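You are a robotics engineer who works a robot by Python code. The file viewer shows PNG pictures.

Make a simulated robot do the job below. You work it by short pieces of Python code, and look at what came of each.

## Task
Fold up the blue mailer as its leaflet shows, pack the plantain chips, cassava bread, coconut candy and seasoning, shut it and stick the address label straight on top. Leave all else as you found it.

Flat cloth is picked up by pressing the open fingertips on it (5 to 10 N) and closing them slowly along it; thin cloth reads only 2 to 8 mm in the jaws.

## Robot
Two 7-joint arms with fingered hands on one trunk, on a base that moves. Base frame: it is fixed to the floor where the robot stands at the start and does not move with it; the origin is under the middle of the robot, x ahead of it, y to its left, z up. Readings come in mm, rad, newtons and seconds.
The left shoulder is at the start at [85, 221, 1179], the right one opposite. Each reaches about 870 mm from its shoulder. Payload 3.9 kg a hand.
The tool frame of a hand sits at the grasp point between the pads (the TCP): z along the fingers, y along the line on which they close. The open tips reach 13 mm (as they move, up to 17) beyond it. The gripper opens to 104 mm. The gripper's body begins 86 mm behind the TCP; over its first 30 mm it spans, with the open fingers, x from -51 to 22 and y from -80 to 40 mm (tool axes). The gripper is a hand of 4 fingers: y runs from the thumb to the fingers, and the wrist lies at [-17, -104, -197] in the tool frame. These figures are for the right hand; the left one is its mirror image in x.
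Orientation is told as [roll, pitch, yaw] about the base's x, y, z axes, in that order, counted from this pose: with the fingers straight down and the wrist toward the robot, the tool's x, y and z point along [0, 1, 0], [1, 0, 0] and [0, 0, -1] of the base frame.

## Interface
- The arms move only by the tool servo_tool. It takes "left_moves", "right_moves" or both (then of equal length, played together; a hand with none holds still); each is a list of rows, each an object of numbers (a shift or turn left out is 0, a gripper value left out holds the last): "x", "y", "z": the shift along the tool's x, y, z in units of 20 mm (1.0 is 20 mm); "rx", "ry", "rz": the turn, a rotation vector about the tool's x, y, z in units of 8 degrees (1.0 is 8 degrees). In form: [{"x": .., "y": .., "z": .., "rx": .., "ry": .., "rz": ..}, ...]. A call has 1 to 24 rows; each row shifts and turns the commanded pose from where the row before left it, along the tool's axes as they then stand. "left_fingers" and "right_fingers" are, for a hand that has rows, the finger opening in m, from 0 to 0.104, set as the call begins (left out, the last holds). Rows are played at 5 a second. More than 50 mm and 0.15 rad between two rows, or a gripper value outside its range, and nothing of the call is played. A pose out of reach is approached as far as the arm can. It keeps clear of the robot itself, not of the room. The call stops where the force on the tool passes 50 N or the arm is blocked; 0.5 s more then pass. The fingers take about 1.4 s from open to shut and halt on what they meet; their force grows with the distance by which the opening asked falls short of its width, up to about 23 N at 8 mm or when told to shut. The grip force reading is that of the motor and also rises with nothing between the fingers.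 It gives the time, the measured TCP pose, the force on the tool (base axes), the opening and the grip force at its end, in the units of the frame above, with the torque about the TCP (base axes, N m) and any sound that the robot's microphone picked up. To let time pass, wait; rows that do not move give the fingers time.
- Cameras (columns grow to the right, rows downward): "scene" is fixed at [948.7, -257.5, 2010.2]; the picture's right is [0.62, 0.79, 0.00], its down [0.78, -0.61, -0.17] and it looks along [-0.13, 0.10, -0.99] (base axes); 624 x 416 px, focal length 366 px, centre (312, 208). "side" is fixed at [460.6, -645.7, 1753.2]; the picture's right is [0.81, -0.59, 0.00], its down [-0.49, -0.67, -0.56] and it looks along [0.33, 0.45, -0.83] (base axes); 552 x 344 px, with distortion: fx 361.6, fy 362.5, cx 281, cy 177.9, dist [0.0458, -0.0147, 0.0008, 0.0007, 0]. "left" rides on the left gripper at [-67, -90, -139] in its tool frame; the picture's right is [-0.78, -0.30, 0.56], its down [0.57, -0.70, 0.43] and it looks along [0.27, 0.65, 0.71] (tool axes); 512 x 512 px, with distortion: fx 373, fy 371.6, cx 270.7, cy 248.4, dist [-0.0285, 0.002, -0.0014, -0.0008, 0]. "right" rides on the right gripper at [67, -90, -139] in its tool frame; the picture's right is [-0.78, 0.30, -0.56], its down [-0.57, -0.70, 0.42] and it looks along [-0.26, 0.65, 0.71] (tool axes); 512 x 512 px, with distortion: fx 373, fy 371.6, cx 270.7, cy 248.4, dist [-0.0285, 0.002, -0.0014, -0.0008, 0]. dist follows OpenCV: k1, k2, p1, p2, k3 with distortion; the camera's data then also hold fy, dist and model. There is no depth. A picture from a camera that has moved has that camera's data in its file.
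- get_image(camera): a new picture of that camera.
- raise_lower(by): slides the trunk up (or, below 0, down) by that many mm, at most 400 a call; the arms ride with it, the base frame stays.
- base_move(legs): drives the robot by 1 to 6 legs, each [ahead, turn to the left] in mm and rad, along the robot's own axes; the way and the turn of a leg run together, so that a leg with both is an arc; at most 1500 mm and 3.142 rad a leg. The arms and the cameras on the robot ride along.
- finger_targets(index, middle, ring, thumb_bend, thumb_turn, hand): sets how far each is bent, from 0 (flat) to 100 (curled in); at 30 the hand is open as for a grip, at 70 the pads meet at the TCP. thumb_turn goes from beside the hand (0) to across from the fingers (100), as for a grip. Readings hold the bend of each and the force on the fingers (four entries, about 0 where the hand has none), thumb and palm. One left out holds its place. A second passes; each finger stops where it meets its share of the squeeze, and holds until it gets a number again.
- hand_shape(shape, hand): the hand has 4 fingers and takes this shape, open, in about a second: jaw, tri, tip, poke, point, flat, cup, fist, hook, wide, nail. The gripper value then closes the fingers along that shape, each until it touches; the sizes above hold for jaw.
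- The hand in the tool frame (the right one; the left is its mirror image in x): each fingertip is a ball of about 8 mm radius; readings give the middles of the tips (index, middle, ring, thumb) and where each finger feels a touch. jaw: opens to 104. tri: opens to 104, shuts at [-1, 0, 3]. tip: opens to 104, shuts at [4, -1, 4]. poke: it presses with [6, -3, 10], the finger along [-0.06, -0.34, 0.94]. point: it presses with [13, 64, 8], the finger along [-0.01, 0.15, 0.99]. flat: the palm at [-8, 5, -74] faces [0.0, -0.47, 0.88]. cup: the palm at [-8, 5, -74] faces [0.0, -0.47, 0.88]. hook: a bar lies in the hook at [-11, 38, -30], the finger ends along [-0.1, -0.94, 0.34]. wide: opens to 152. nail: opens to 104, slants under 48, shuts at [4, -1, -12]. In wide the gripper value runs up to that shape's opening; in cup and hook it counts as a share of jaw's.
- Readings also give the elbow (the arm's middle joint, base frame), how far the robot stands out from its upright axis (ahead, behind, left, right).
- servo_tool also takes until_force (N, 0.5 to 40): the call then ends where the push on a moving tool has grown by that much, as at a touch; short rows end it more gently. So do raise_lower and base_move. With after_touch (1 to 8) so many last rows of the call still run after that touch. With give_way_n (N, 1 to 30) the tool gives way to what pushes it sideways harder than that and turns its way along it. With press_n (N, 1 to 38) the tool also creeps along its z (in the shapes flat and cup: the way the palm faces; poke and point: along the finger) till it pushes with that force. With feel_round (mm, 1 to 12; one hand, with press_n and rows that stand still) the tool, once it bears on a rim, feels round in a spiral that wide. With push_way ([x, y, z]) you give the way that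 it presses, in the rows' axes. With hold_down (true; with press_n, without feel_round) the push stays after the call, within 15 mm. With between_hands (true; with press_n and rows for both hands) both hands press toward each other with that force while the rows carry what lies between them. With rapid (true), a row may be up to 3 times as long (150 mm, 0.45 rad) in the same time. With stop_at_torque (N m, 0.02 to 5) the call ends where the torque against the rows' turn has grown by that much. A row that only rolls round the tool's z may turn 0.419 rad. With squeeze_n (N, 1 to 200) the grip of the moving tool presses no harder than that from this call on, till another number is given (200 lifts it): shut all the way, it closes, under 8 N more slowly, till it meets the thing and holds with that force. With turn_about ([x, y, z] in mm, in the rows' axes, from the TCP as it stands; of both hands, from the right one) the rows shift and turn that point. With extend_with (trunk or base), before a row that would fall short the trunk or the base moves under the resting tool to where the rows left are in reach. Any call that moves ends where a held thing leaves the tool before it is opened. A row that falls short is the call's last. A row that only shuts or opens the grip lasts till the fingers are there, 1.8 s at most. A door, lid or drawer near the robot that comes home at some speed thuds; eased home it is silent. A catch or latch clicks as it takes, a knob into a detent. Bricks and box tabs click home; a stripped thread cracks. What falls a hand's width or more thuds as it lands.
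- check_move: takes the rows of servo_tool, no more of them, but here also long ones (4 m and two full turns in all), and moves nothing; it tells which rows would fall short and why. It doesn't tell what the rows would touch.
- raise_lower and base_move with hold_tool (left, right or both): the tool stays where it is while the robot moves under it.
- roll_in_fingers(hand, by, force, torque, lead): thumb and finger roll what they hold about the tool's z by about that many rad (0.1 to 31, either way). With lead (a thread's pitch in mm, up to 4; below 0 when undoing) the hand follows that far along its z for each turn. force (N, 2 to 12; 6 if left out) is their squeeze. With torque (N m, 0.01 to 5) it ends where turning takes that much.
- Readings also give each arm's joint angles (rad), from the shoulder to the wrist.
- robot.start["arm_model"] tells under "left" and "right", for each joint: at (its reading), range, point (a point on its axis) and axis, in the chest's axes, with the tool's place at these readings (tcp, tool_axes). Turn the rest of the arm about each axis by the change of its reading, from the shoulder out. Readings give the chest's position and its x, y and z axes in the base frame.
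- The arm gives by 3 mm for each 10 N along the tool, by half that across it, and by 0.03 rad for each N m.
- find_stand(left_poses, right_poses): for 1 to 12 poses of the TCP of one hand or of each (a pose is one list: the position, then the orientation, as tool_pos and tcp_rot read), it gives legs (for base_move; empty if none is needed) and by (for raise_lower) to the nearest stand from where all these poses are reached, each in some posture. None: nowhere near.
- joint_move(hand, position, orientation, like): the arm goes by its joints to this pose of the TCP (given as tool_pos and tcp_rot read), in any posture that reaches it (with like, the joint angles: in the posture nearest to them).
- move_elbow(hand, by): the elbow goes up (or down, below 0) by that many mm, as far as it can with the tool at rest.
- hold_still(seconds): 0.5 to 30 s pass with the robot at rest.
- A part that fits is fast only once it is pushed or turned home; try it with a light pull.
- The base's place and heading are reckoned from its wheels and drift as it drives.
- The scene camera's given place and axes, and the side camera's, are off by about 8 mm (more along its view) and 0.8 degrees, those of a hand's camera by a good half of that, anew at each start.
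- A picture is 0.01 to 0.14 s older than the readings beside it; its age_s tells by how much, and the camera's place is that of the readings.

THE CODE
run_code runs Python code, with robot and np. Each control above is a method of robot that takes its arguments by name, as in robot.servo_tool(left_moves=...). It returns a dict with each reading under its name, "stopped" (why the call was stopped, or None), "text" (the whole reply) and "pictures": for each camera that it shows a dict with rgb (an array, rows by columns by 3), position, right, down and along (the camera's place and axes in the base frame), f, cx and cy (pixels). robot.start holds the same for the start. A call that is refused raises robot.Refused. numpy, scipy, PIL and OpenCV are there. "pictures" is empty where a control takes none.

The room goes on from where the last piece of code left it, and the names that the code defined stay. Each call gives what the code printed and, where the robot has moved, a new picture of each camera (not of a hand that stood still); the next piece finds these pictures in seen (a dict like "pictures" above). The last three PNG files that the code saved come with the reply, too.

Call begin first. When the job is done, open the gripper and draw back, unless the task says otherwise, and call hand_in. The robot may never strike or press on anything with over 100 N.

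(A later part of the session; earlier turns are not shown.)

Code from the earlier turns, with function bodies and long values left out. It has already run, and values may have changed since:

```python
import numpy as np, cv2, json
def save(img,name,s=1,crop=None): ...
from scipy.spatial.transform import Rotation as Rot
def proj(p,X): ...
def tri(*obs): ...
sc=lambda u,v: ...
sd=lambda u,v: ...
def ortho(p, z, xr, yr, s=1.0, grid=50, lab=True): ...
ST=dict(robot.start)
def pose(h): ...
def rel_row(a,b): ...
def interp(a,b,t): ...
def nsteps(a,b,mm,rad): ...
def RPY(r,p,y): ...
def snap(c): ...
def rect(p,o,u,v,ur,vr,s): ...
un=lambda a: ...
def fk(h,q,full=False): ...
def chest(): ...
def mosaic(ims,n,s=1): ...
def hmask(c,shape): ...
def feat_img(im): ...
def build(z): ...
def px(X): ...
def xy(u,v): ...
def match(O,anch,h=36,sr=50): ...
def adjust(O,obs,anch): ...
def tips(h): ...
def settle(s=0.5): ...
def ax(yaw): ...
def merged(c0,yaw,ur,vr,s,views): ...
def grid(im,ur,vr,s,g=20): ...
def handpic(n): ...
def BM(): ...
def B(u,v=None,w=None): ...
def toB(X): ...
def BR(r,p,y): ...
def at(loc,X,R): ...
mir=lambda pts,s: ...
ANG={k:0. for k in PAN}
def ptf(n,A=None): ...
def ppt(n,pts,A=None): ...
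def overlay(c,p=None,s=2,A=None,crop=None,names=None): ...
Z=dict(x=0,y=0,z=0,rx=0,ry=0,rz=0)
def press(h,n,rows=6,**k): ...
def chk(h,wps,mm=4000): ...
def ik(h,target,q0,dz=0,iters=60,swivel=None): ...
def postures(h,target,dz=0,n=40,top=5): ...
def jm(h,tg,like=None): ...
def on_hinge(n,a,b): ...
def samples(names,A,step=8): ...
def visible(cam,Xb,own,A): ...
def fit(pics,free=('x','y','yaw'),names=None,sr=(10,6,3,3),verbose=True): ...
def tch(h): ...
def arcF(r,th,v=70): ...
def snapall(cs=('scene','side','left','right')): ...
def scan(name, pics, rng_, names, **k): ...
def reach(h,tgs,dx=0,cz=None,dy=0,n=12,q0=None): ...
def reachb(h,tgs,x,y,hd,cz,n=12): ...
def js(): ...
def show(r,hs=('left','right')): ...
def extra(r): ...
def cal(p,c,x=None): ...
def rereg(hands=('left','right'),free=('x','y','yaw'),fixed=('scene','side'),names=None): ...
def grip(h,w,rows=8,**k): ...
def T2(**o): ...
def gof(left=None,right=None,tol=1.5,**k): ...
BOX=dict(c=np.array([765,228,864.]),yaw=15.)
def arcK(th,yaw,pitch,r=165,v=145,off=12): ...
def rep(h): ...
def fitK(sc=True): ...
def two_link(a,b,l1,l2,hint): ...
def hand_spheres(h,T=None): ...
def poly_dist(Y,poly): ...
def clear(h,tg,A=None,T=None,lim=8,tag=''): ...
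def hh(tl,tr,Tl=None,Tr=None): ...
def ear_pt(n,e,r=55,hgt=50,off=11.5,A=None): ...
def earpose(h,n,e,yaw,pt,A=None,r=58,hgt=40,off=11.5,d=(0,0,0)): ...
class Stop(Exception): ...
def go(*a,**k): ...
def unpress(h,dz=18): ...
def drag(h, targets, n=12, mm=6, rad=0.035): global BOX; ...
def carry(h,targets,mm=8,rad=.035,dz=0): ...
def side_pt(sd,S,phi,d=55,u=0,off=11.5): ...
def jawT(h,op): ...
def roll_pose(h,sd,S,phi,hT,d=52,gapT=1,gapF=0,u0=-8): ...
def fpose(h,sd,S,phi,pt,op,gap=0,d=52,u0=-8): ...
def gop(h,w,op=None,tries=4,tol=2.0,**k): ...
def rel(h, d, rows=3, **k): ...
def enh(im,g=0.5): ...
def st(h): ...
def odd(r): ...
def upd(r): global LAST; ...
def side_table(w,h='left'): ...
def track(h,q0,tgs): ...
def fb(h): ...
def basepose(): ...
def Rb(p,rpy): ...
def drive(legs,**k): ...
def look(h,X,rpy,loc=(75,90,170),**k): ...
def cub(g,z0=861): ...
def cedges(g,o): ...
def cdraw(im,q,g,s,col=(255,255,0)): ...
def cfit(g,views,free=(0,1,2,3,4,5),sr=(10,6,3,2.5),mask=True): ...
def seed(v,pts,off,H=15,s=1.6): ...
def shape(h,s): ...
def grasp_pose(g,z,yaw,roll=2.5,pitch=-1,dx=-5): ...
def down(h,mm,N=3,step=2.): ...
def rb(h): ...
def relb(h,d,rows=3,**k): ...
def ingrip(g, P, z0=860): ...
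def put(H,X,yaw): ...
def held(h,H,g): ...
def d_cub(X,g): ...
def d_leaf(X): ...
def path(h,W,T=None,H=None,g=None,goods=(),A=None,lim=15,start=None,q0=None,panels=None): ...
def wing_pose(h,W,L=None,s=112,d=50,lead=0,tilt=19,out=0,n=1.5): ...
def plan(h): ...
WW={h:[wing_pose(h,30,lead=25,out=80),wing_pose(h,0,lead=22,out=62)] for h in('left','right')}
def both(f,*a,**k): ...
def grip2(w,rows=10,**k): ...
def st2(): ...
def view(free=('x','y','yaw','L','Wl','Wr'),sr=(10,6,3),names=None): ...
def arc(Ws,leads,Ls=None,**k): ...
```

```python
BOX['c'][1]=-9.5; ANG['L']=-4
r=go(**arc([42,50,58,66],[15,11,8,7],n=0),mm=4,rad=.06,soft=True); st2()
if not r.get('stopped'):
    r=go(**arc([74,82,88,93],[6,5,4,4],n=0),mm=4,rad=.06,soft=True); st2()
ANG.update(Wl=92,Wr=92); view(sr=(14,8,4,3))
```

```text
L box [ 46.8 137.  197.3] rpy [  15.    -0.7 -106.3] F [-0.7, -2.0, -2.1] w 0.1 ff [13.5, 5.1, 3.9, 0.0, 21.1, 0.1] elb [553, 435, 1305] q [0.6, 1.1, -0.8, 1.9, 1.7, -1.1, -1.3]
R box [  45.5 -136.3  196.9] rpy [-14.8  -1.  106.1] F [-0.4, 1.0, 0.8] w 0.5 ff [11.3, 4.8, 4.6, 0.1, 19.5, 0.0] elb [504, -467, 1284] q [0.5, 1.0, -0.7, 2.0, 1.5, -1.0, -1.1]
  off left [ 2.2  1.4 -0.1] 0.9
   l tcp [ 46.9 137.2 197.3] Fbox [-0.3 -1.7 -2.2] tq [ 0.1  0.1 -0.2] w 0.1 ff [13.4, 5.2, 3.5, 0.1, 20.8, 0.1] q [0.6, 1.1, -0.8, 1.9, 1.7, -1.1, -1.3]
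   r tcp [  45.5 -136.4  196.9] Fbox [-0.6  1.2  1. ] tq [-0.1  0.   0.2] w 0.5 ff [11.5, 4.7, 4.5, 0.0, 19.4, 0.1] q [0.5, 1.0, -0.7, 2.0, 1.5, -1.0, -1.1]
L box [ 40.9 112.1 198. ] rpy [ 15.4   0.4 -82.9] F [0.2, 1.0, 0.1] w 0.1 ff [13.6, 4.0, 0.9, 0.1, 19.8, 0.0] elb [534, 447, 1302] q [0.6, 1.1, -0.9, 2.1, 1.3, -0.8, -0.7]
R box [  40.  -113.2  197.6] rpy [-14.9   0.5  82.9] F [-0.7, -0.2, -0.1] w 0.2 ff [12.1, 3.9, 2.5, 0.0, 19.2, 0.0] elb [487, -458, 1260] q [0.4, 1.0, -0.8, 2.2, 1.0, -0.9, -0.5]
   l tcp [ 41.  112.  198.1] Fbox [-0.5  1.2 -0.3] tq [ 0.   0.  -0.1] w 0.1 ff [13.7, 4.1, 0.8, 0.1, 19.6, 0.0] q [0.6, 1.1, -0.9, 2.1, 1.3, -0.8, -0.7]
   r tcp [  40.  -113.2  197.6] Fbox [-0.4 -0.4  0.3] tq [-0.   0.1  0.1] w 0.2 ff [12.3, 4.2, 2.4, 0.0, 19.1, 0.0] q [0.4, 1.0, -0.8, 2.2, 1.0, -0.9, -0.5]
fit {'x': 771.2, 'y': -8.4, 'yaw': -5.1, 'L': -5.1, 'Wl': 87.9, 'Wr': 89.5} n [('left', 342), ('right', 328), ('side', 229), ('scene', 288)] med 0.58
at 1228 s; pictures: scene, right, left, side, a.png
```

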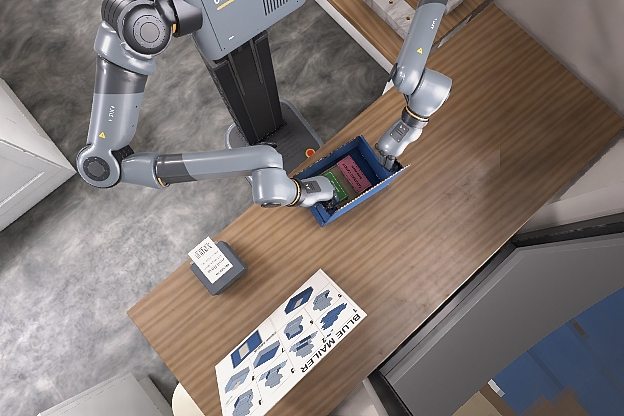

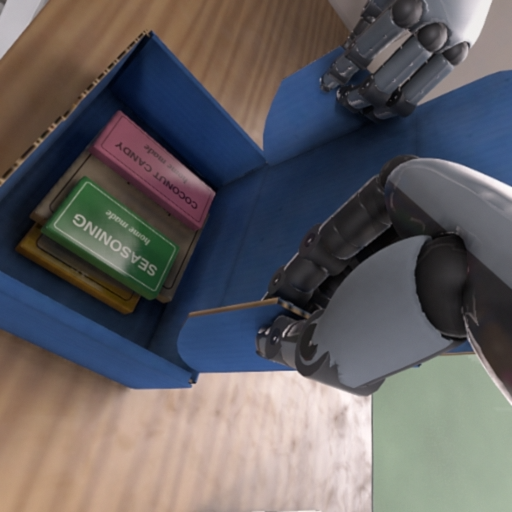

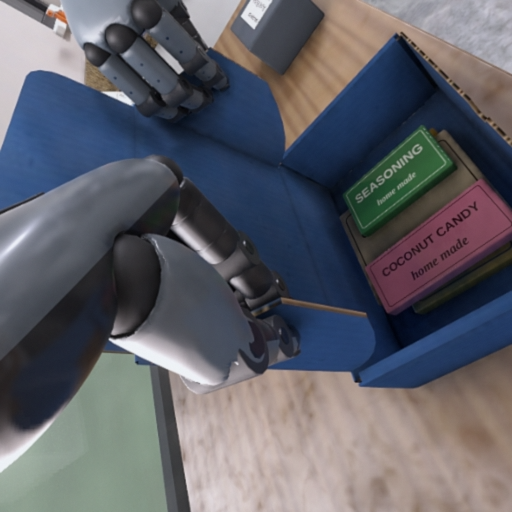

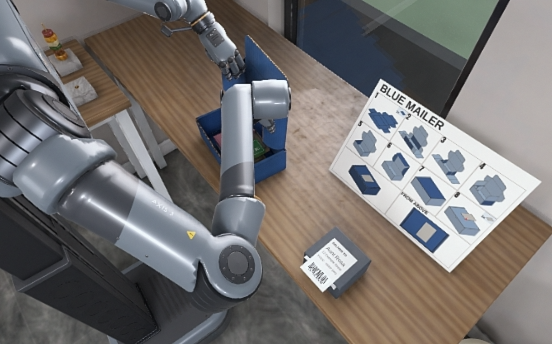

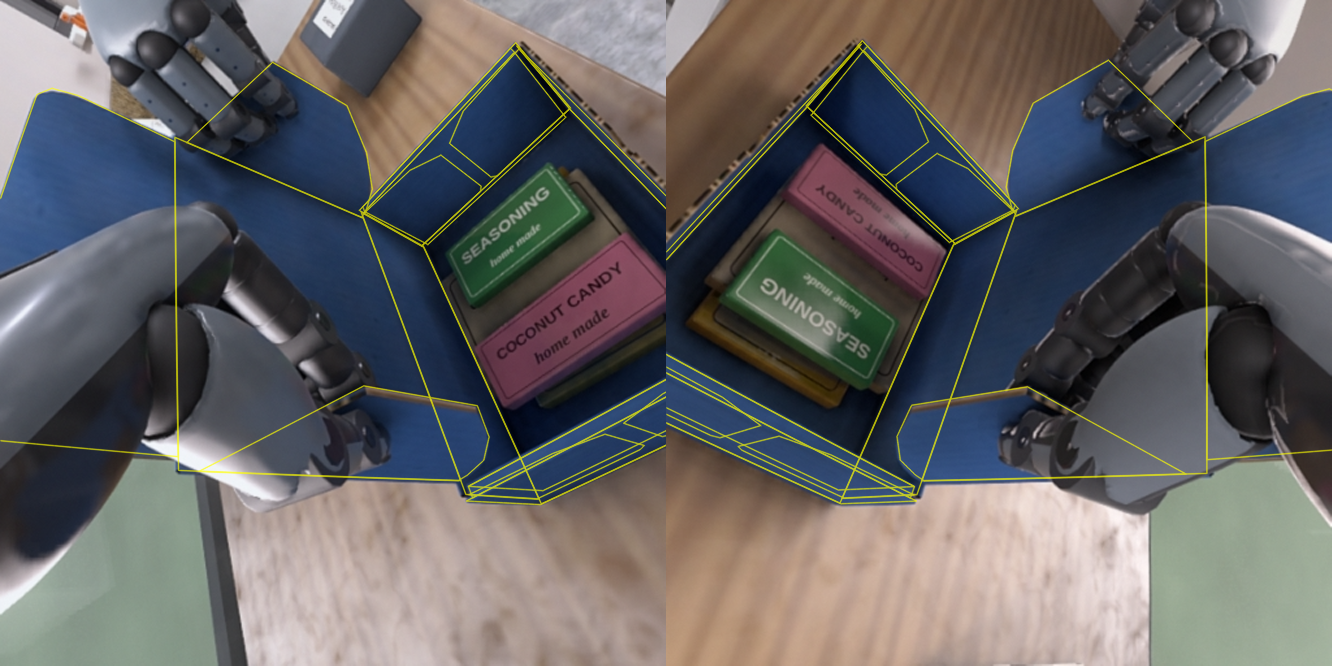

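```python
BOX['c'][:2]=[772,-9]
r=go(**arc([97,97,97,97,97],[4]*5,[-4,3,10,17,25],n=0),mm=4,rad=.05,soft=True); st2()
ANG.update(Wl=92,Wr=93,L=24); view(sr=(14,8,4,3))
```

```text
L box [-12.  108.7 163.7] rpy [ 43.4  -4.9 -79.9] F [-1.6, 0.5, 1.8] w 0.1 ff [15.3, 4.0, 1.3, 0.0, 21.2, 0.1] elb [391, 447, 1232] q [-0.1, 1.0, -0.8, 2.2, 0.2, -0.4, -0.4]
R box [ -12.  -108.7  164.4] rpy [-43.7  -4.6  80.1] F [-0.4, 0.1, 2.3] w 0.2 ff [13.3, 3.9, 1.2, 0.0, 19.3, 0.0] elb [344, -431, 1192] q [-0.2, 0.8, -0.8, 2.2, -0.1, -0.6, -0.3]
  off right [-2.1  0.4  1.4] 0.1
   l tcp [-12.  108.6 163.7] Fbox [-0.8  0.5  1.7] tq [-0. -0. -0.] w 0.1 ff [15.3, 4.0, 1.3, 0.0, 21.0, 0.0] q [-0.1, 1.0, -0.8, 2.2, 0.2, -0.4, -0.4]
   r tcp [ -11.9 -108.8  164.3] Fbox [-0.7 -0.6  2.5] tq [-0.  0.  0.] w 0.2 ff [13.1, 4.1, 1.2, 0.0, 19.3, 0.1] q [-0.2, 0.8, -0.8, 2.2, -0.1, -0.6, -0.3]
fit {'x': 768.7, 'y': -7.8, 'yaw': -5.2, 'L': 23.2, 'Wl': 91.4, 'Wr': 91.6} n [('left', 201), ('right', 213), ('side', 302), ('scene', 254)] med 0.52
at 1234 s; pictures: scene, right, left, side, a.png
```

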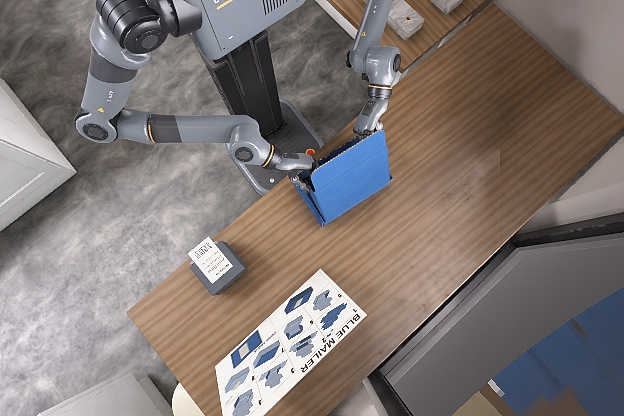

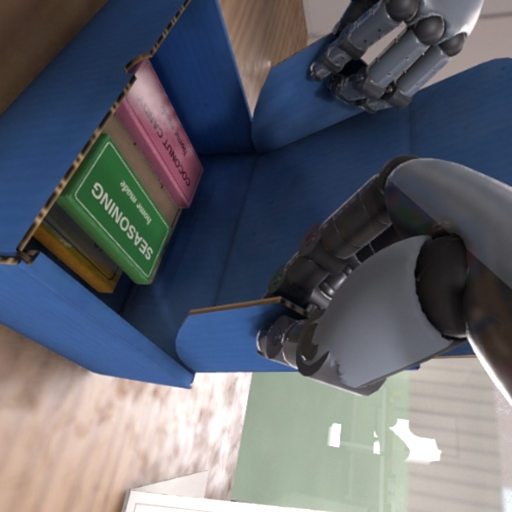

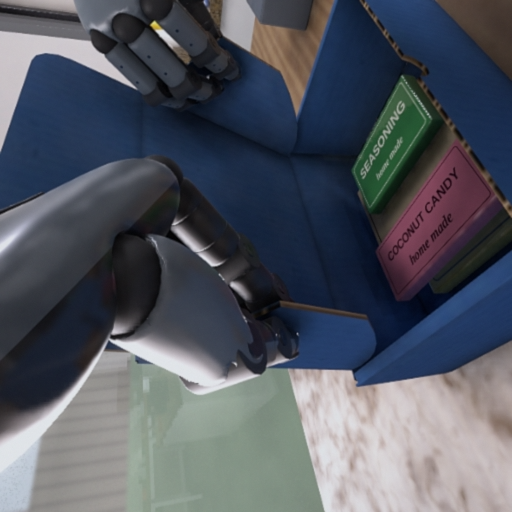

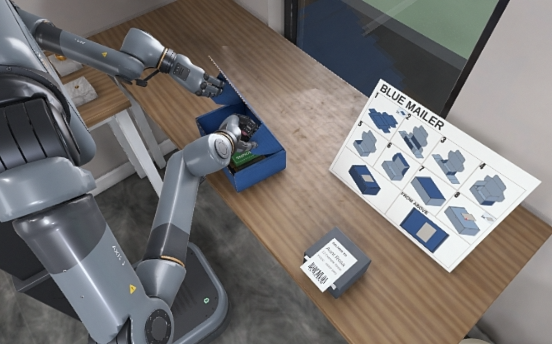

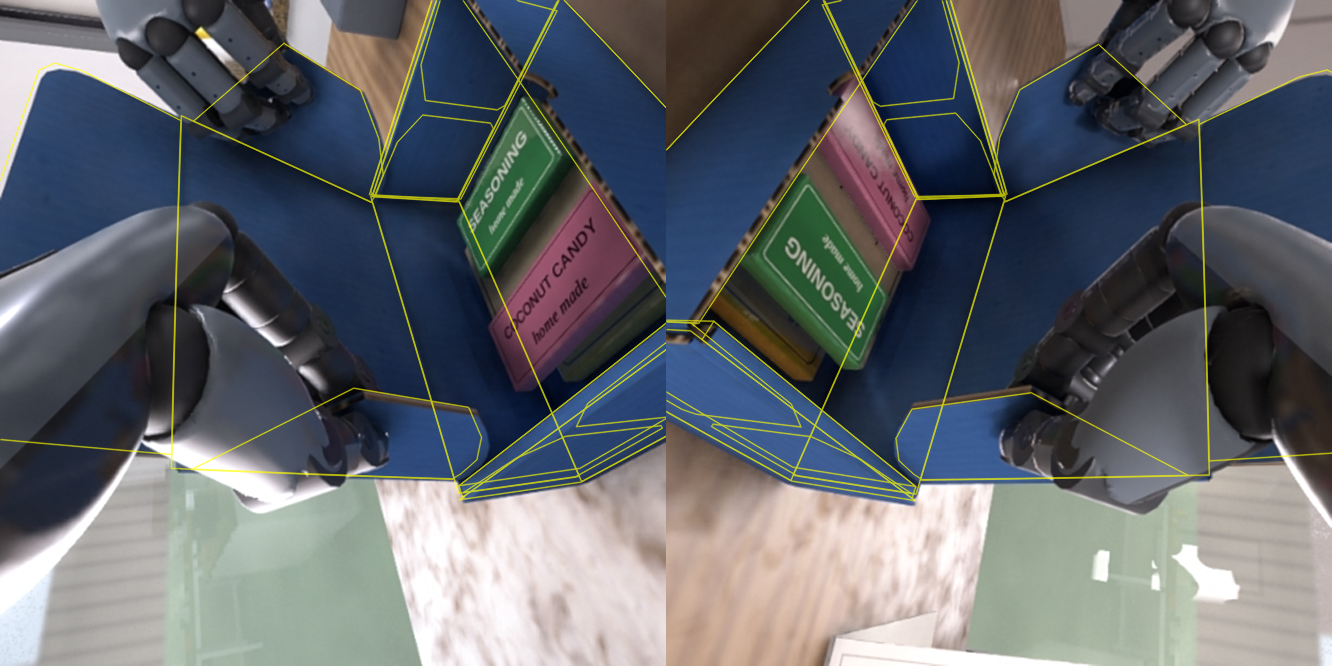

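```python
BOX['c'][:2]=[770.5,-8.7]
P=arc([97]*4,[4]*4,[33,41,49,56],n=0)
for h in P: path(h,P[h][-1:],A={'L':56},lim=25,panels=['F','Sl','Sr','Pl','Pr','floor'])
r=go(**{h:P[h][:2] for h in P},mm=4,rad=.05,soft=True); st2()
if not r.get('stopped') and max(np.abs(fb(h)).max() for h in P)<8:
    r=go(**{h:P[h][2:] for h in P},mm=4,rad=.05,soft=True); st2()
ANG.update(L=55); view(sr=(14,8,4,3))
```

```text
-> [742. 103. 968.] m0.32 elb [ 258.  318. 1162.] Pl:idxT=6 Sl:th2=7 F:idx1=14
  -> [ 723. -114.  968.] m0.32 elb [ 208. -228. 1161.] Pr:th2=6 Sr:th2=8 F:idx1=14
L box [-27.9 109.8 133.4] rpy [ 59.5  -7.2 -82.2] F [-0.4, -0.6, 1.8] w 0.1 ff [13.8, 4.4, 2.0, 0.1, 19.9, 0.1] elb [300, 388, 1186] q [-0.4, 0.7, -0.7, 2.1, -0.2, -0.1, -0.6]
R box [ -27.1 -111.3  133.6] rpy [-59.5  -7.2  81.5] F [-1.4, -1.1, 2.0] w 0.2 ff [13.7, 3.8, 1.7, 0.1, 19.2, 0.1] elb [248, -343, 1166] q [-0.5, 0.5, -0.7, 2.0, -0.6, -0.1, -0.4]
  off right [ 1.1 -2.5 -0.9] 0.1
   l tcp [-28.  109.8 133.3] Fbox [-0.2  0.   1.6] tq [ 0.1 -0.  -0.1] w 0.1 ff [14.2, 4.4, 1.9, 0.1, 20.4, 0.0] q [-0.4, 0.7, -0.7, 2.1, -0.2, -0.1, -0.6]
   r tcp [ -27.1 -111.4  133.6] Fbox [-1.9  0.3  1.7] tq [-0.   0.   0.1] w 0.2 ff [13.6, 3.8, 1.7, 0.0, 19.3, 0.1] q [-0.5, 0.5, -0.7, 2.0, -0.6, -0.1, -0.4]
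L box [-37.6 110.  104.9] rpy [ 74.7  -9.2 -83.5] F [-0.4, -0.1, -1.7] w 0.1 ff [14.6, 4.0, 1.5, 0.0, 20.2, 0.0] elb [255, 319, 1160] q [-0.5, 0.4, -0.6, 1.8, -0.3, 0.3, -0.9]
R box [ -38.5 -108.1  104.1] rpy [-74.5  -9.2  83.5] F [0.5, -1.5, 3.3] w 0.2 ff [14.4, 2.7, 0.8, 0.0, 19.5, 0.0] elb [206, -237, 1161] q [-0.7, 0.1, -0.5, 1.8, -0.7, 0.4, -0.8]
   l tcp [-37.5 109.9 104.9] Fbox [-0.3  0.1 -1.4] tq [-0.   0.  -0.1] w 0.1 ff [14.5, 3.9, 1.3, 0.0, 20.3, 0.0] q [-0.5, 0.4, -0.6, 1.8, -0.3, 0.3, -0.9]
   r tcp [ -38.6 -108.4  104. ] Fbox [ 0.1 -1.8  2.7] tq [ 0.  0. -0.] w 0.2 ff [14.3, 2.8, 1.0, 0.0, 19.6, 0.0] q [-0.7, 0.1, -0.5, 1.8, -0.7, 0.4, -0.8]
fit {'x': 772.4, 'y': -8.3, 'yaw': -5.6, 'L': 55.0, 'Wl': 91.8, 'Wr': 93.3} n [('left', 168), ('right', 146), ('side', 311), ('scene', 269)] med 0.5
at 1240 s; pictures: scene, right, left, side, a.png
```

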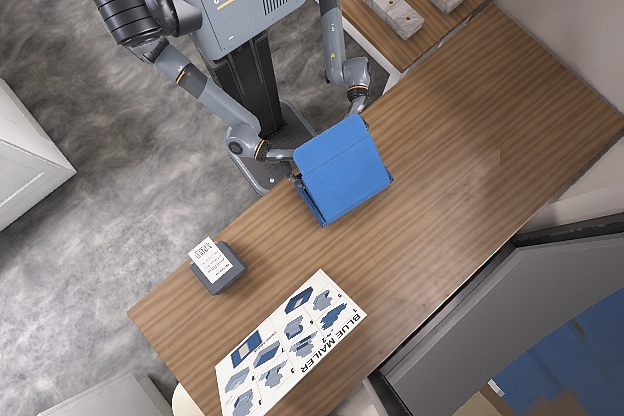

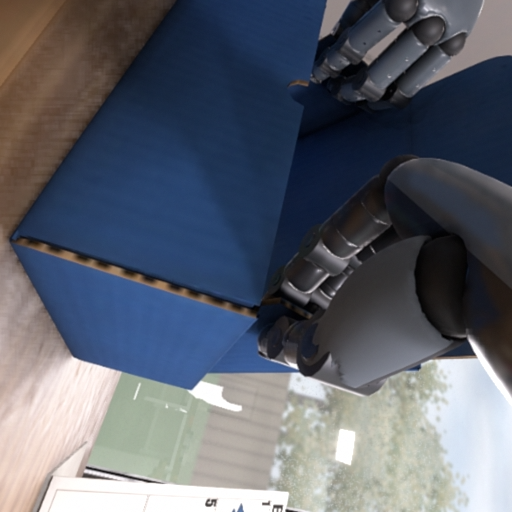

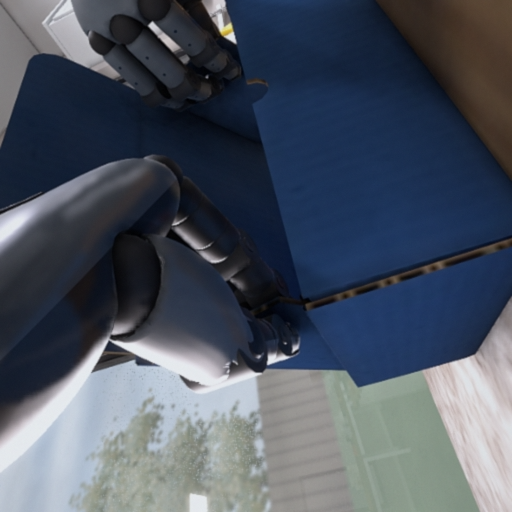

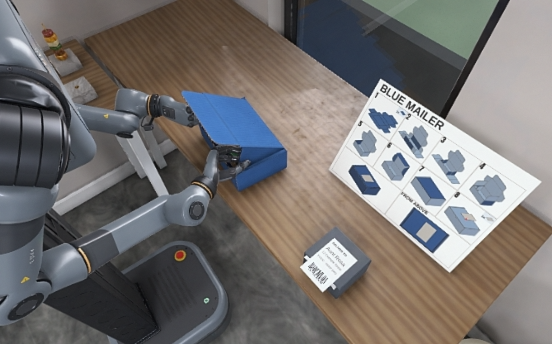

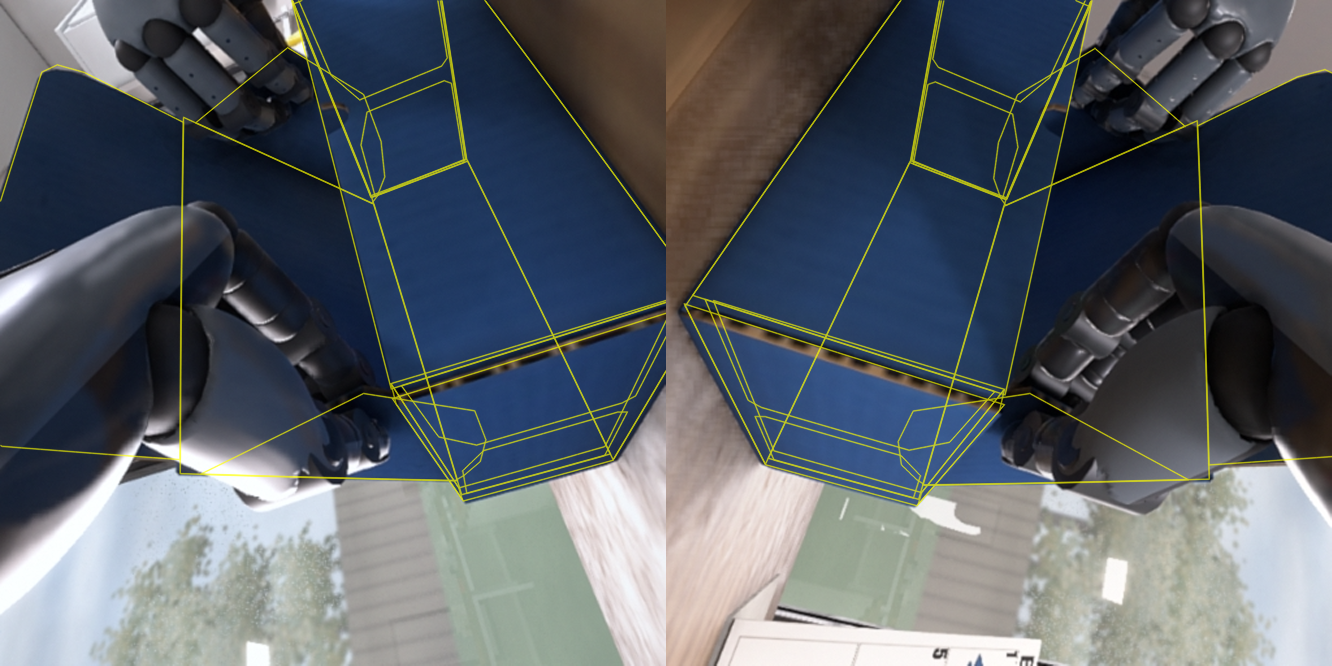

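```python
grip2(26,rows=8); st2()
OUT={}
for h,sg in(('left',1),('right',-1)):
    p,R=pose(h); a=p-50*R[:,2]; OUT[h]=[(a,R),(a+BM()@[0,sg*115,8],R),(B(-70,sg*250,170),BR(sg*35,0,-sg*85))]
view(free=('x','y','yaw','L','T'),sr=(14,8,4,3)); ANG.update(Wl=90,Wr=90)
for h in OUT: path(h,OUT[h],lim=20); chk(h,OUT[h])
```

```text
l tcp [-39.9 109.1 105.1] Fbox [ 0.3  0.4 -0.1] tq [-0. -0. -0.] w 25.3 ff [0.1, 0.0, 0.1, 0.1, 0.0, 0.0] q [-0.5, 0.4, -0.6, 1.8, -0.3, 0.3, -0.9]
   r tcp [ -39.9 -108.2  103.3] Fbox [ 0.4  0.1 -0.2] tq [-0.1 -0.  -0. ] w 26.4 ff [0.0, 0.0, 0.0, 0.1, 0.1, 0.0] q [-0.7, 0.1, -0.5, 1.8, -0.7, 0.4, -0.8]
fit {'x': 777.9, 'y': -8.6, 'yaw': -5.4, 'L': 50.0, 'T': 23.7} n [('left', 128), ('right', 118), ('side', 232), ('scene', 271)] med 1.01
  -> [695. 105. 982.] m0.49 elb [ 215.  319. 1186.] Wl:thT=3 Pl:thT=7 Sl:thT=9 Il:thT=12 Efl:thT=13 F:th2=14
  -> [706. 220. 990.] m0.48 elb [ 226.  380. 1220.] Wl:idxT=17 F:idxT=19
  -> [ 727.  247. 1034.] m0.30 elb [ 400.  504. 1420.] 
every row is in reach
left fingertips at the last pose, as now bent (base frame): [[722.0, 225.0, 1025.0], [739.0, 225.0, 1036.0], [753.0, 225.0, 1051.0], [729.0, 268.0, 1030.0]]
  -> [ 675. -104.  981.] m0.32 elb [ 168. -220. 1190.] Wr:thT=2 Pr:thT=7 Sr:thT=8 Ir:thT=11 Efr:thT=13 F:th2=14
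  -> [ 663. -219.  989.] m0.31 elb [ 158. -288. 1207.] F:idxT=18 Wr:idxT=19
  -> [ 678. -250. 1034.] m0.18 elb [ 332. -520. 1387.] 
every row is in reach
right fingertips at the last pose, as now bent (base frame): [[679.0, -229.0, 1025.0], [696.0, -231.0, 1037.0], [709.0, -234.0, 1052.0], [679.0, -272.0, 1031.0]]
at 1244 s; pictures: scene, right, left, side, a.png
```

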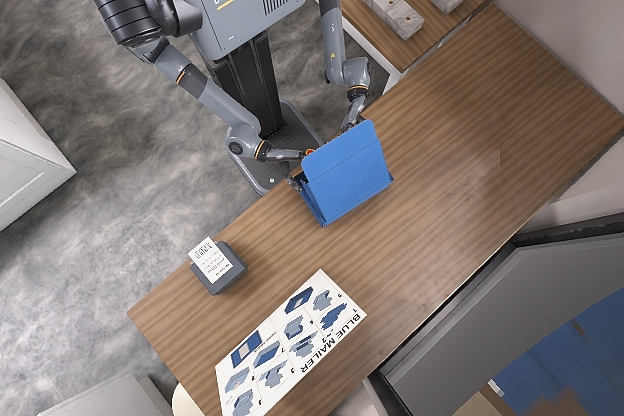

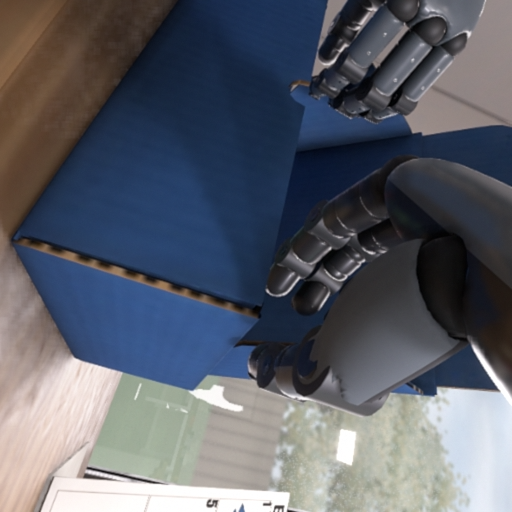

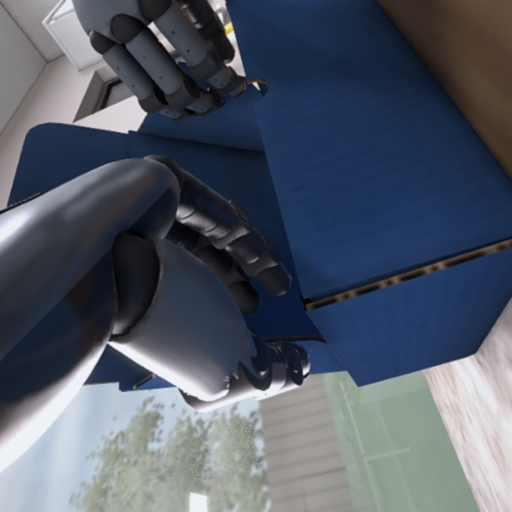

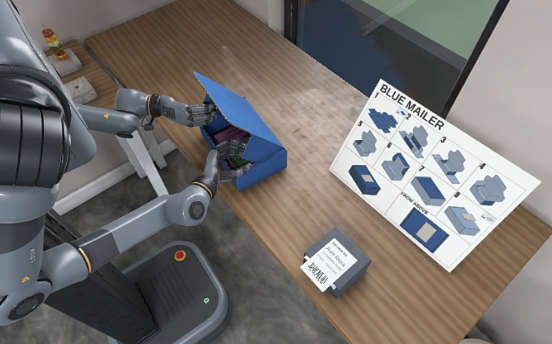

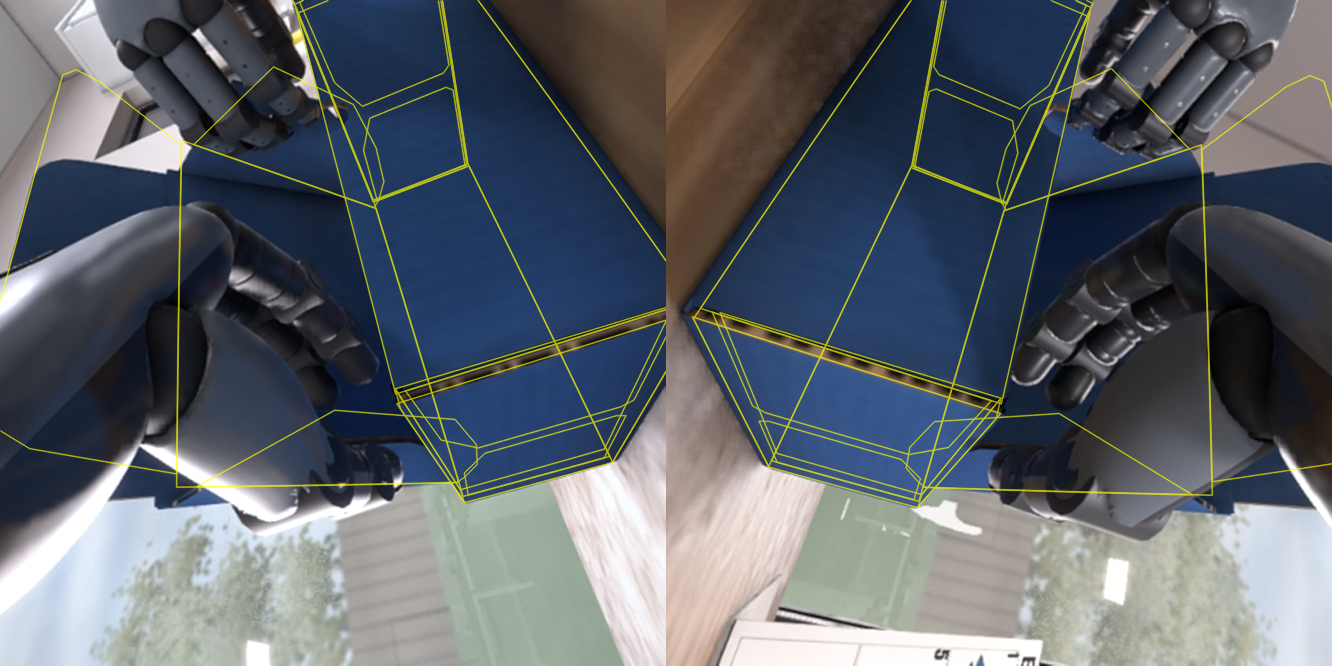

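```python
BOX['c'][:2]=[772.4,-8.4]; ANG.update(T=2,L=41,Wl=87,Wr=87)
fit(['left','right','side','scene'],free=('L',),sr=(20,12,6,3),names=['L','T'])
fit(['left','right','side','scene'],free=('x','y','yaw','L','T','Wl','Wr'),sr=(8,4,3))
save(mosaic([overlay('left',s=1.3),overlay('right',s=1.3)],2),'a.png')
for h in OUT: path(h,OUT[h],lim=20)
```

```text
fit {'L': 38.9} n [('left', 43), ('right', 30), ('side', 102), ('scene', 80)] med 0.45
fit {'x': 773.1, 'y': -7.6, 'yaw': -5.4, 'L': 39.5, 'T': 0.4, 'Wl': 87.9, 'Wr': 89.0} n [('left', 182), ('right', 130), ('side', 331), ('scene', 264)] med 0.48
  -> [695. 105. 982.] m0.49 elb [ 215.  319. 1186.] Pl:thT=7 Wl:thT=8 Sl:thT=9 Il:thT=12 Efl:thT=13 F:th2=15
  -> [706. 220. 990.] m0.48 elb [ 226.  380. 1220.] Wl:midT=14 F:idxT=19 Pl:idxT=19
  -> [ 727.  247. 1034.] m0.30 elb [ 400.  504. 1420.] 
  -> [ 675. -104.  981.] m0.32 elb [ 168. -220. 1190.] Pr:thT=7 Sr:thT=8 Wr:thT=9 Ir:thT=11 Efr:thT=13 F:idx2=15
  -> [ 663. -219.  989.] m0.31 elb [ 158. -288. 1207.] Wr:midT=15 F:idxT=17 Pr:idxT=18
  -> [ 678. -250. 1034.] m0.18 elb [ 332. -520. 1387.]
at 1244 s; pictures: a.png
```

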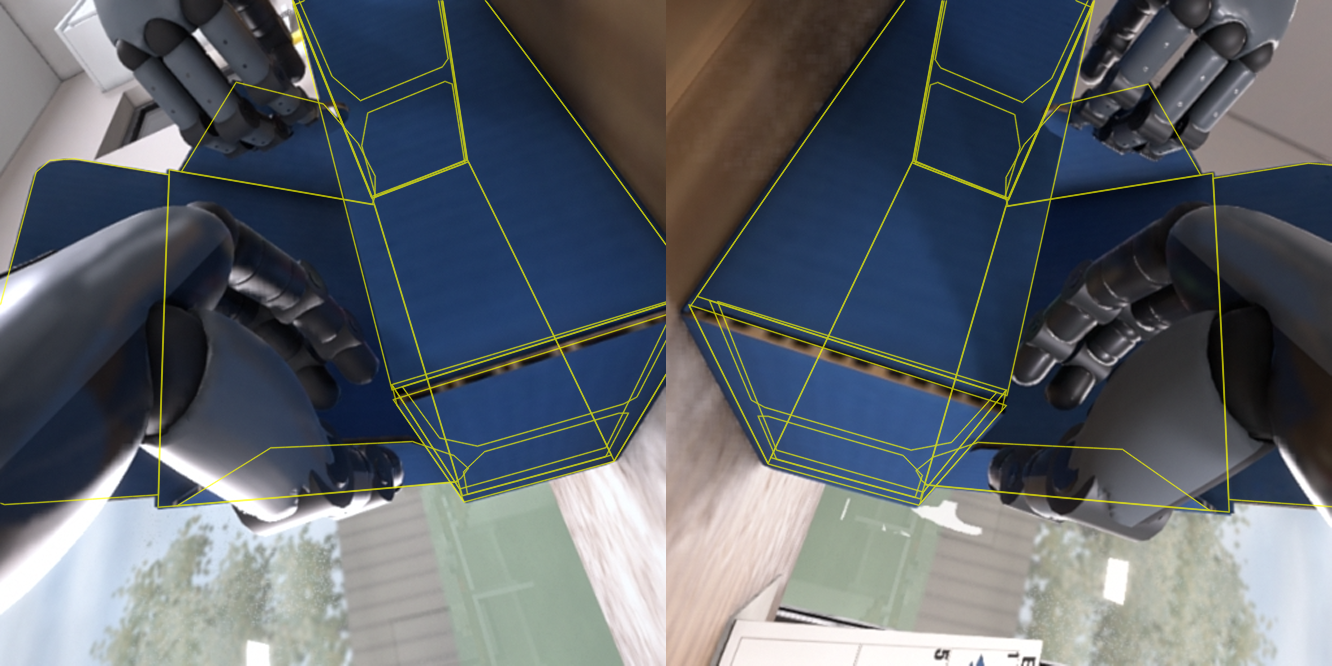

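```python
go(left=OUT['left'][:1],right=OUT['right'][:1],mm=8,verbose=False); go(left=OUT['left'][1:],right=OUT['right'][1:],mm=20,rad=.1); st2()
def tuck_pose(h,T,L=None,t=46,vv=90,lead=0,out=0,tilt=0,n=0):
    sg=-1 if h=='right' else 1; A={**ANG,'T':T}
    if L is not None: A['L']=L
    X=ppt('T',[[324+t,sg*vv,-n]],A)[0]; th=np.radians(A['L']+T+lead)
    y=np.array([np.cos(th),0,np.sin(th)]); z=np.array([0,-sg,0.]); R=np.c_[np.cross(y,z),y,z]
    R=R@Rot.from_euler('y',sg*tilt,degrees=True).as_matrix()
    R=BM()@R
    return B(X)-out*R[:,2],R
snapall(); fit(['left','right','side','scene'],free=('x','y','yaw','L','T','Wl','Wr'),sr=(8,4,3))
for h in('right','left'):
    P=[tuck_pose(h,0,lead=12,out=60),tuck_pose(h,0,lead=12)]
    path(h,P,T=jawT(h,50),lim=25)
    cur=P[-1]
    for T_,ld in((30,12),(55,8),(70,5),(80,0),(85,-10)):
        w=tuck_pose(h,T_,lead=ld); P.append(w); clear(h,w,A={'T':T_},T=jawT(h,2),lim=16,tag='T%d'%T_)
    path(h,P,lim=40,panels=['floor']); chk(h,P)
```

```text
L box [-68.1 250.4 170. ] rpy [ 35.    0.1 -85.2] F [0.4, 1.0, -0.6] w 25.3 ff [0.0, 0.0, 0.1, 0.0, 0.1, 0.0] elb [404, 501, 1420] q [-0.1, 1.7, -0.8, 2.2, 0.0, 0.1, 0.1]
R box [ -71.1 -250.2  168.1] rpy [-35.1  -0.1  85.3] F [-0.9, -0.2, 0.3] w 26.4 ff [0.0, 0.0, 0.0, 0.0, 0.1, 0.0] elb [330, -523, 1386] q [-0.5, 1.5, -0.5, 2.3, -0.1, -0.1, 0.1]
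   l tcp [-68.  250.3 170.1] Fbox [-0.1 -0.4 -0.4] tq [-0.   0.1 -0. ] w 25.3 ff [0.0, 0.0, 0.0, 0.0, 0.0, 0.0] q [-0.1, 1.7, -0.8, 2.2, 0.0, 0.1, 0.1]
   r tcp [ -71.1 -250.3  168.1] Fbox [-0.3  0.2  0.3] tq [-0.  0.  0.] w 26.4 ff [0.0, 0.0, 0.1, 0.0, 0.1, 0.1] q [-0.5, 1.5, -0.5, 2.3, -0.1, -0.1, 0.1]
fit {'x': 772.8, 'y': -5.8, 'yaw': -4.9, 'L': 39.5, 'T': -1.1, 'Wl': 86.6, 'Wr': 93.4} n [('left', 343), ('right', 325), ('side', 322), ('scene', 277)] med 0.55
  -> [ 712. -151. 1105.] m0.19 elb [ 405. -466. 1237.] 
  -> [ 718.  -91. 1105.] m0.81 elb [ 414. -446. 1213.] T:idxT=17
T30 T:idxT=-5 T:idx2=-1 T:midT=-1 T:thT=0 T:ringT=4 T:th2=4 T:mid2=5 T:ring2=9 L:ringT=11
T55 T:idxT=-4 T:midT=-1 T:idx2=0 T:thT=0 T:ringT=2 T:th2=4 T:mid2=5 T:ring2=7 L:ringT=10
T70 T:idxT=-4 T:midT=-2 T:ringT=0 T:thT=0 T:idx2=1 Wr:th2=3 T:mid2=4 T:ring2=5 T:th2=5
T80 Wr:th2=-4 T:idxT=-3 T:midT=-3 T:ringT=-3 T:thT=0 T:idx2=2 T:ring2=2 T:mid2=4 T:th2=5
T85 T:ringT=-9 Wr:th2=-6 T:midT=-5 T:ring2=-4 T:idxT=-1 T:thT=0 T:mid2=1 L:ring2=3 L:ringT=3
  -> [ 712. -151. 1105.] m0.19 elb [ 405. -466. 1237.] 
  -> [ 718.  -91. 1105.] m0.81 elb [ 414. -446. 1213.] 
  -> [ 704.  -90. 1085.] m0.56 elb [ 444. -416. 1192.] 
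  -> [ 701.  -90. 1066.] m0.35 elb [ 471. -393. 1183.] 
  -> [ 703.  -90. 1054.] m0.25 elb [ 488. -379. 1182.] 
  -> [ 707.  -91. 1047.] m0.20 elb [ 497. -371. 1181.] 
  -> [ 709.  -91. 1043.] m0.20 elb [ 495. -368. 1178.] 
every row is in reach
right fingertips at the last pose, as now bent (base frame): [[694.0, -85.0, 1060.0], [712.0, -87.0, 1068.0], [730.0, -93.0, 1076.0], [720.0, -89.0, 1024.0]]
  -> [ 738.  148. 1105.] m0.34 elb [ 473.  448. 1257.] 
  -> [ 733.   88. 1105.] m0.65 elb [ 477.  435. 1241.] T:idxT=17
T30 T:idxT=-5 T:idx2=-1 T:midT=-1 T:thT=0 T:ringT=4 T:th2=4 T:mid2=5 T:ring2=9 L:ringT=11
T55 T:idxT=-4 T:midT=-1 T:idx2=0 T:thT=0 T:ringT=2 T:th2=4 T:mid2=5 T:ring2=7 L:ringT=10
T70 T:idxT=-4 T:midT=-2 T:ringT=0 T:thT=0 T:idx2=1 Wl:th2=1 Wl:th1=3 T:mid2=4 T:ring2=5
T80 Wl:th2=-6 T:idxT=-3 T:midT=-3 T:ringT=-3 T:thT=0 Wl:th1=1 T:idx2=2 T:ring2=2 T:mid2=4
T85 T:ringT=-9 Wl:th2=-8 T:midT=-5 T:ring2=-4 T:idxT=-1 T:thT=0 Wl:th1=0 T:mid2=1 L:ring2=3
  -> [ 738.  148. 1105.] m0.34 elb [ 473.  448. 1257.] 
  -> [ 733.   88. 1105.] m0.65 elb [ 477.  435. 1241.] 
  -> [ 719.   89. 1085.] m0.39 elb [ 500.  397. 1211.] 
  -> [ 716.   89. 1066.] m0.16 elb [ 524.  364. 1198.] 
  -> [ 719.   89. 1054.] m0.05 elb [ 539.  343. 1194.] 
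  -> [ 722.   89. 1047.] m0.00 elb [ 553.  334. 1199.] 
  -> [ 724.   89. 1043.] m0.00 elb [ 553.  330. 1196.] 
every row is in reach
left fingertips at the last pose, as now bent (base frame): [[707.0, 85.0, 1058.0], [725.0, 83.0, 1066.0], [744.0, 86.0, 1075.0], [732.0, 84.0, 1022.0]]
at 1251 s; pictures: scene, right, left, side
```

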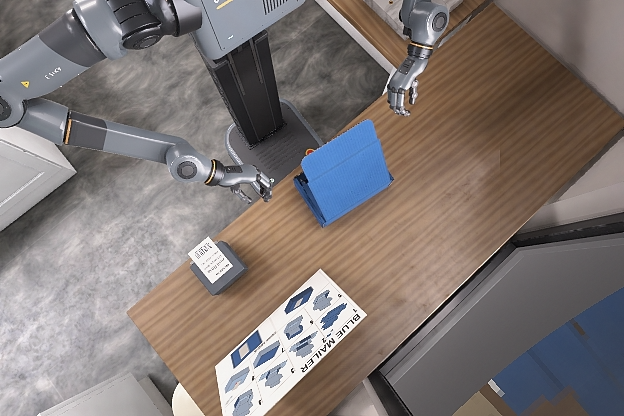

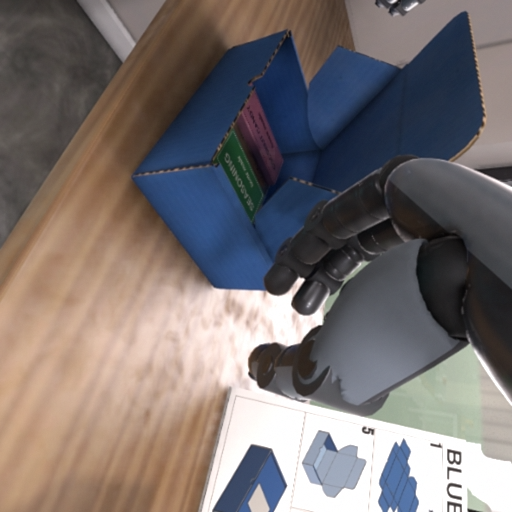

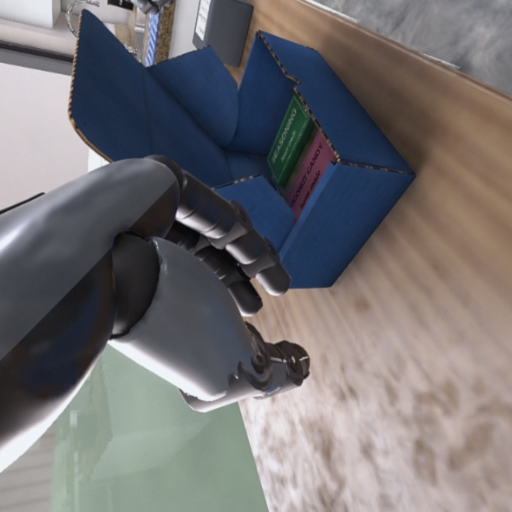

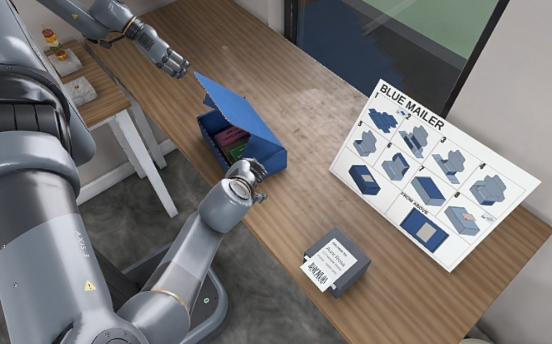

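```python
ANG.update(Wl=88.5,Wr=88.5,T=0); BOX['c'][1]=-7
for tl in (-15,0,15):
    for T_,ld in((60,8),(68,8),(74,8)): clear('right',tuck_pose('right',T_,t=50,vv=94,lead=ld,tilt=tl),A={'T':T_},T=jawT('right',2),lim=12,tag='tilt%d T%d'%(tl,T_))
gof(right=[tuck_pose('right',0,t=50,vv=94,lead=10,out=60)],mm=18,rad=.1,rf=46)
gof(right=[tuck_pose('right',2,t=50,vv=94,lead=10)],mm=10,until_force=3)
grip('right',0,rows=10,squeeze_n=200); st2(); ANG['T']=5
view(free=('x','y','yaw','L','T'),sr=(8,4,3))
```

```text
tilt-15 T60 T:idxT=-4 T:midT=-1 T:thT=0 T:idx2=1 T:ringT=2 T:th2=4 T:mid2=5 T:ring2=7 Wr:th2=8
tilt-15 T68 T:idxT=-4 T:midT=-1 T:thT=0 T:idx2=1 T:ringT=2 Wr:th2=2 T:th2=4 T:mid2=5 T:ring2=7
tilt-15 T74 T:idxT=-4 Wr:th2=-2 T:midT=-1 T:thT=0 T:idx2=1 T:ringT=2 T:th2=4 T:mid2=5 Wr:th1=6
tilt0 T60 T:idxT=-4 T:midT=-1 T:idx2=0 T:thT=0 T:ringT=2 T:th2=4 T:mid2=5 T:ring2=7
tilt0 T68 T:idxT=-4 T:midT=-1 T:idx2=0 T:thT=0 T:ringT=2 T:th2=4 T:mid2=5 Wr:th2=6 T:ring2=7
tilt0 T74 T:idxT=-4 T:midT=-1 T:idx2=0 T:thT=0 T:ringT=2 Wr:th2=2 T:th2=4 T:mid2=5 T:ring2=7
tilt15 T60 T:idxT=-4 T:midT=-1 T:idx2=0 T:thT=0 T:ringT=2 T:mid2=5 T:th2=5 T:ring2=7
tilt15 T68 T:idxT=-4 T:midT=-1 T:idx2=0 T:thT=0 T:ringT=2 T:mid2=5 T:th2=5 T:ring2=7 Wr:th2=10
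tilt15 T74 T:idxT=-4 T:midT=-1 T:idx2=0 T:thT=0 T:ringT=2 Wr:th2=4 T:mid2=5 T:th2=5 T:ring2=7
R box [ -51.2 -154.4  244.1] rpy [ 90.1 -49.   -0.1] F [-0.2, 0.4, -0.2] w 45.1 ff [0.0, 0.1, 0.0, 0.0, 0.1, 0.1] elb [394, -470, 1239] q [0.1, 1.0, -1.0, 1.7, 0.5, 1.2, 1.0]
R box [-51.6 -94.2 243.7] rpy [ 90.  -51.9   0. ] F [0.0, -0.3, 0.9] w 45.1 ff [0.0, 0.0, 0.1, 0.0, 0.1, 0.0] elb [407, -449, 1217] q [0.1, 0.9, -1.0, 1.7, 0.4, 1.1, 1.0]
R box [-51.3 -94.3 243.7] rpy [ 90.  -51.9  -0. ] F [0.8, 0.4, 0.0] w 0.9 ff [8.8, 9.8, 1.4, 0.0, 19.4, 0.1] elb [407, -449, 1217] q [0.1, 0.9, -1.0, 1.7, 0.4, 1.1, 0.9]
   l tcp [-65.  249.9 169.6] Fbox [-0.1 -0.2  0. ] tq [ 0. -0. -0.] w 25.3 ff [0.0, 0.1, 0.0, 0.0, 0.0, 0.0] q [-0.1, 1.7, -0.8, 2.2, 0.0, 0.1, 0.1]
   r tcp [-51.1 -94.3 243.9] Fbox [1.  1.4 0.6] tq [ 0. -0. -0.] w 0.8 ff [8.9, 9.6, 2.5, 0.1, 20.0, 0.0] q [0.1, 0.9, -1.0, 1.7, 0.4, 1.1, 0.9]
fit {'x': 775.2, 'y': -7.8, 'yaw': -5.2, 'L': 39.7, 'T': 2.2} n [('left', 336), ('right', 97), ('side', 289), ('scene', 273)] med 0.52
at 1265 s; pictures: scene, right, side, a.png
```

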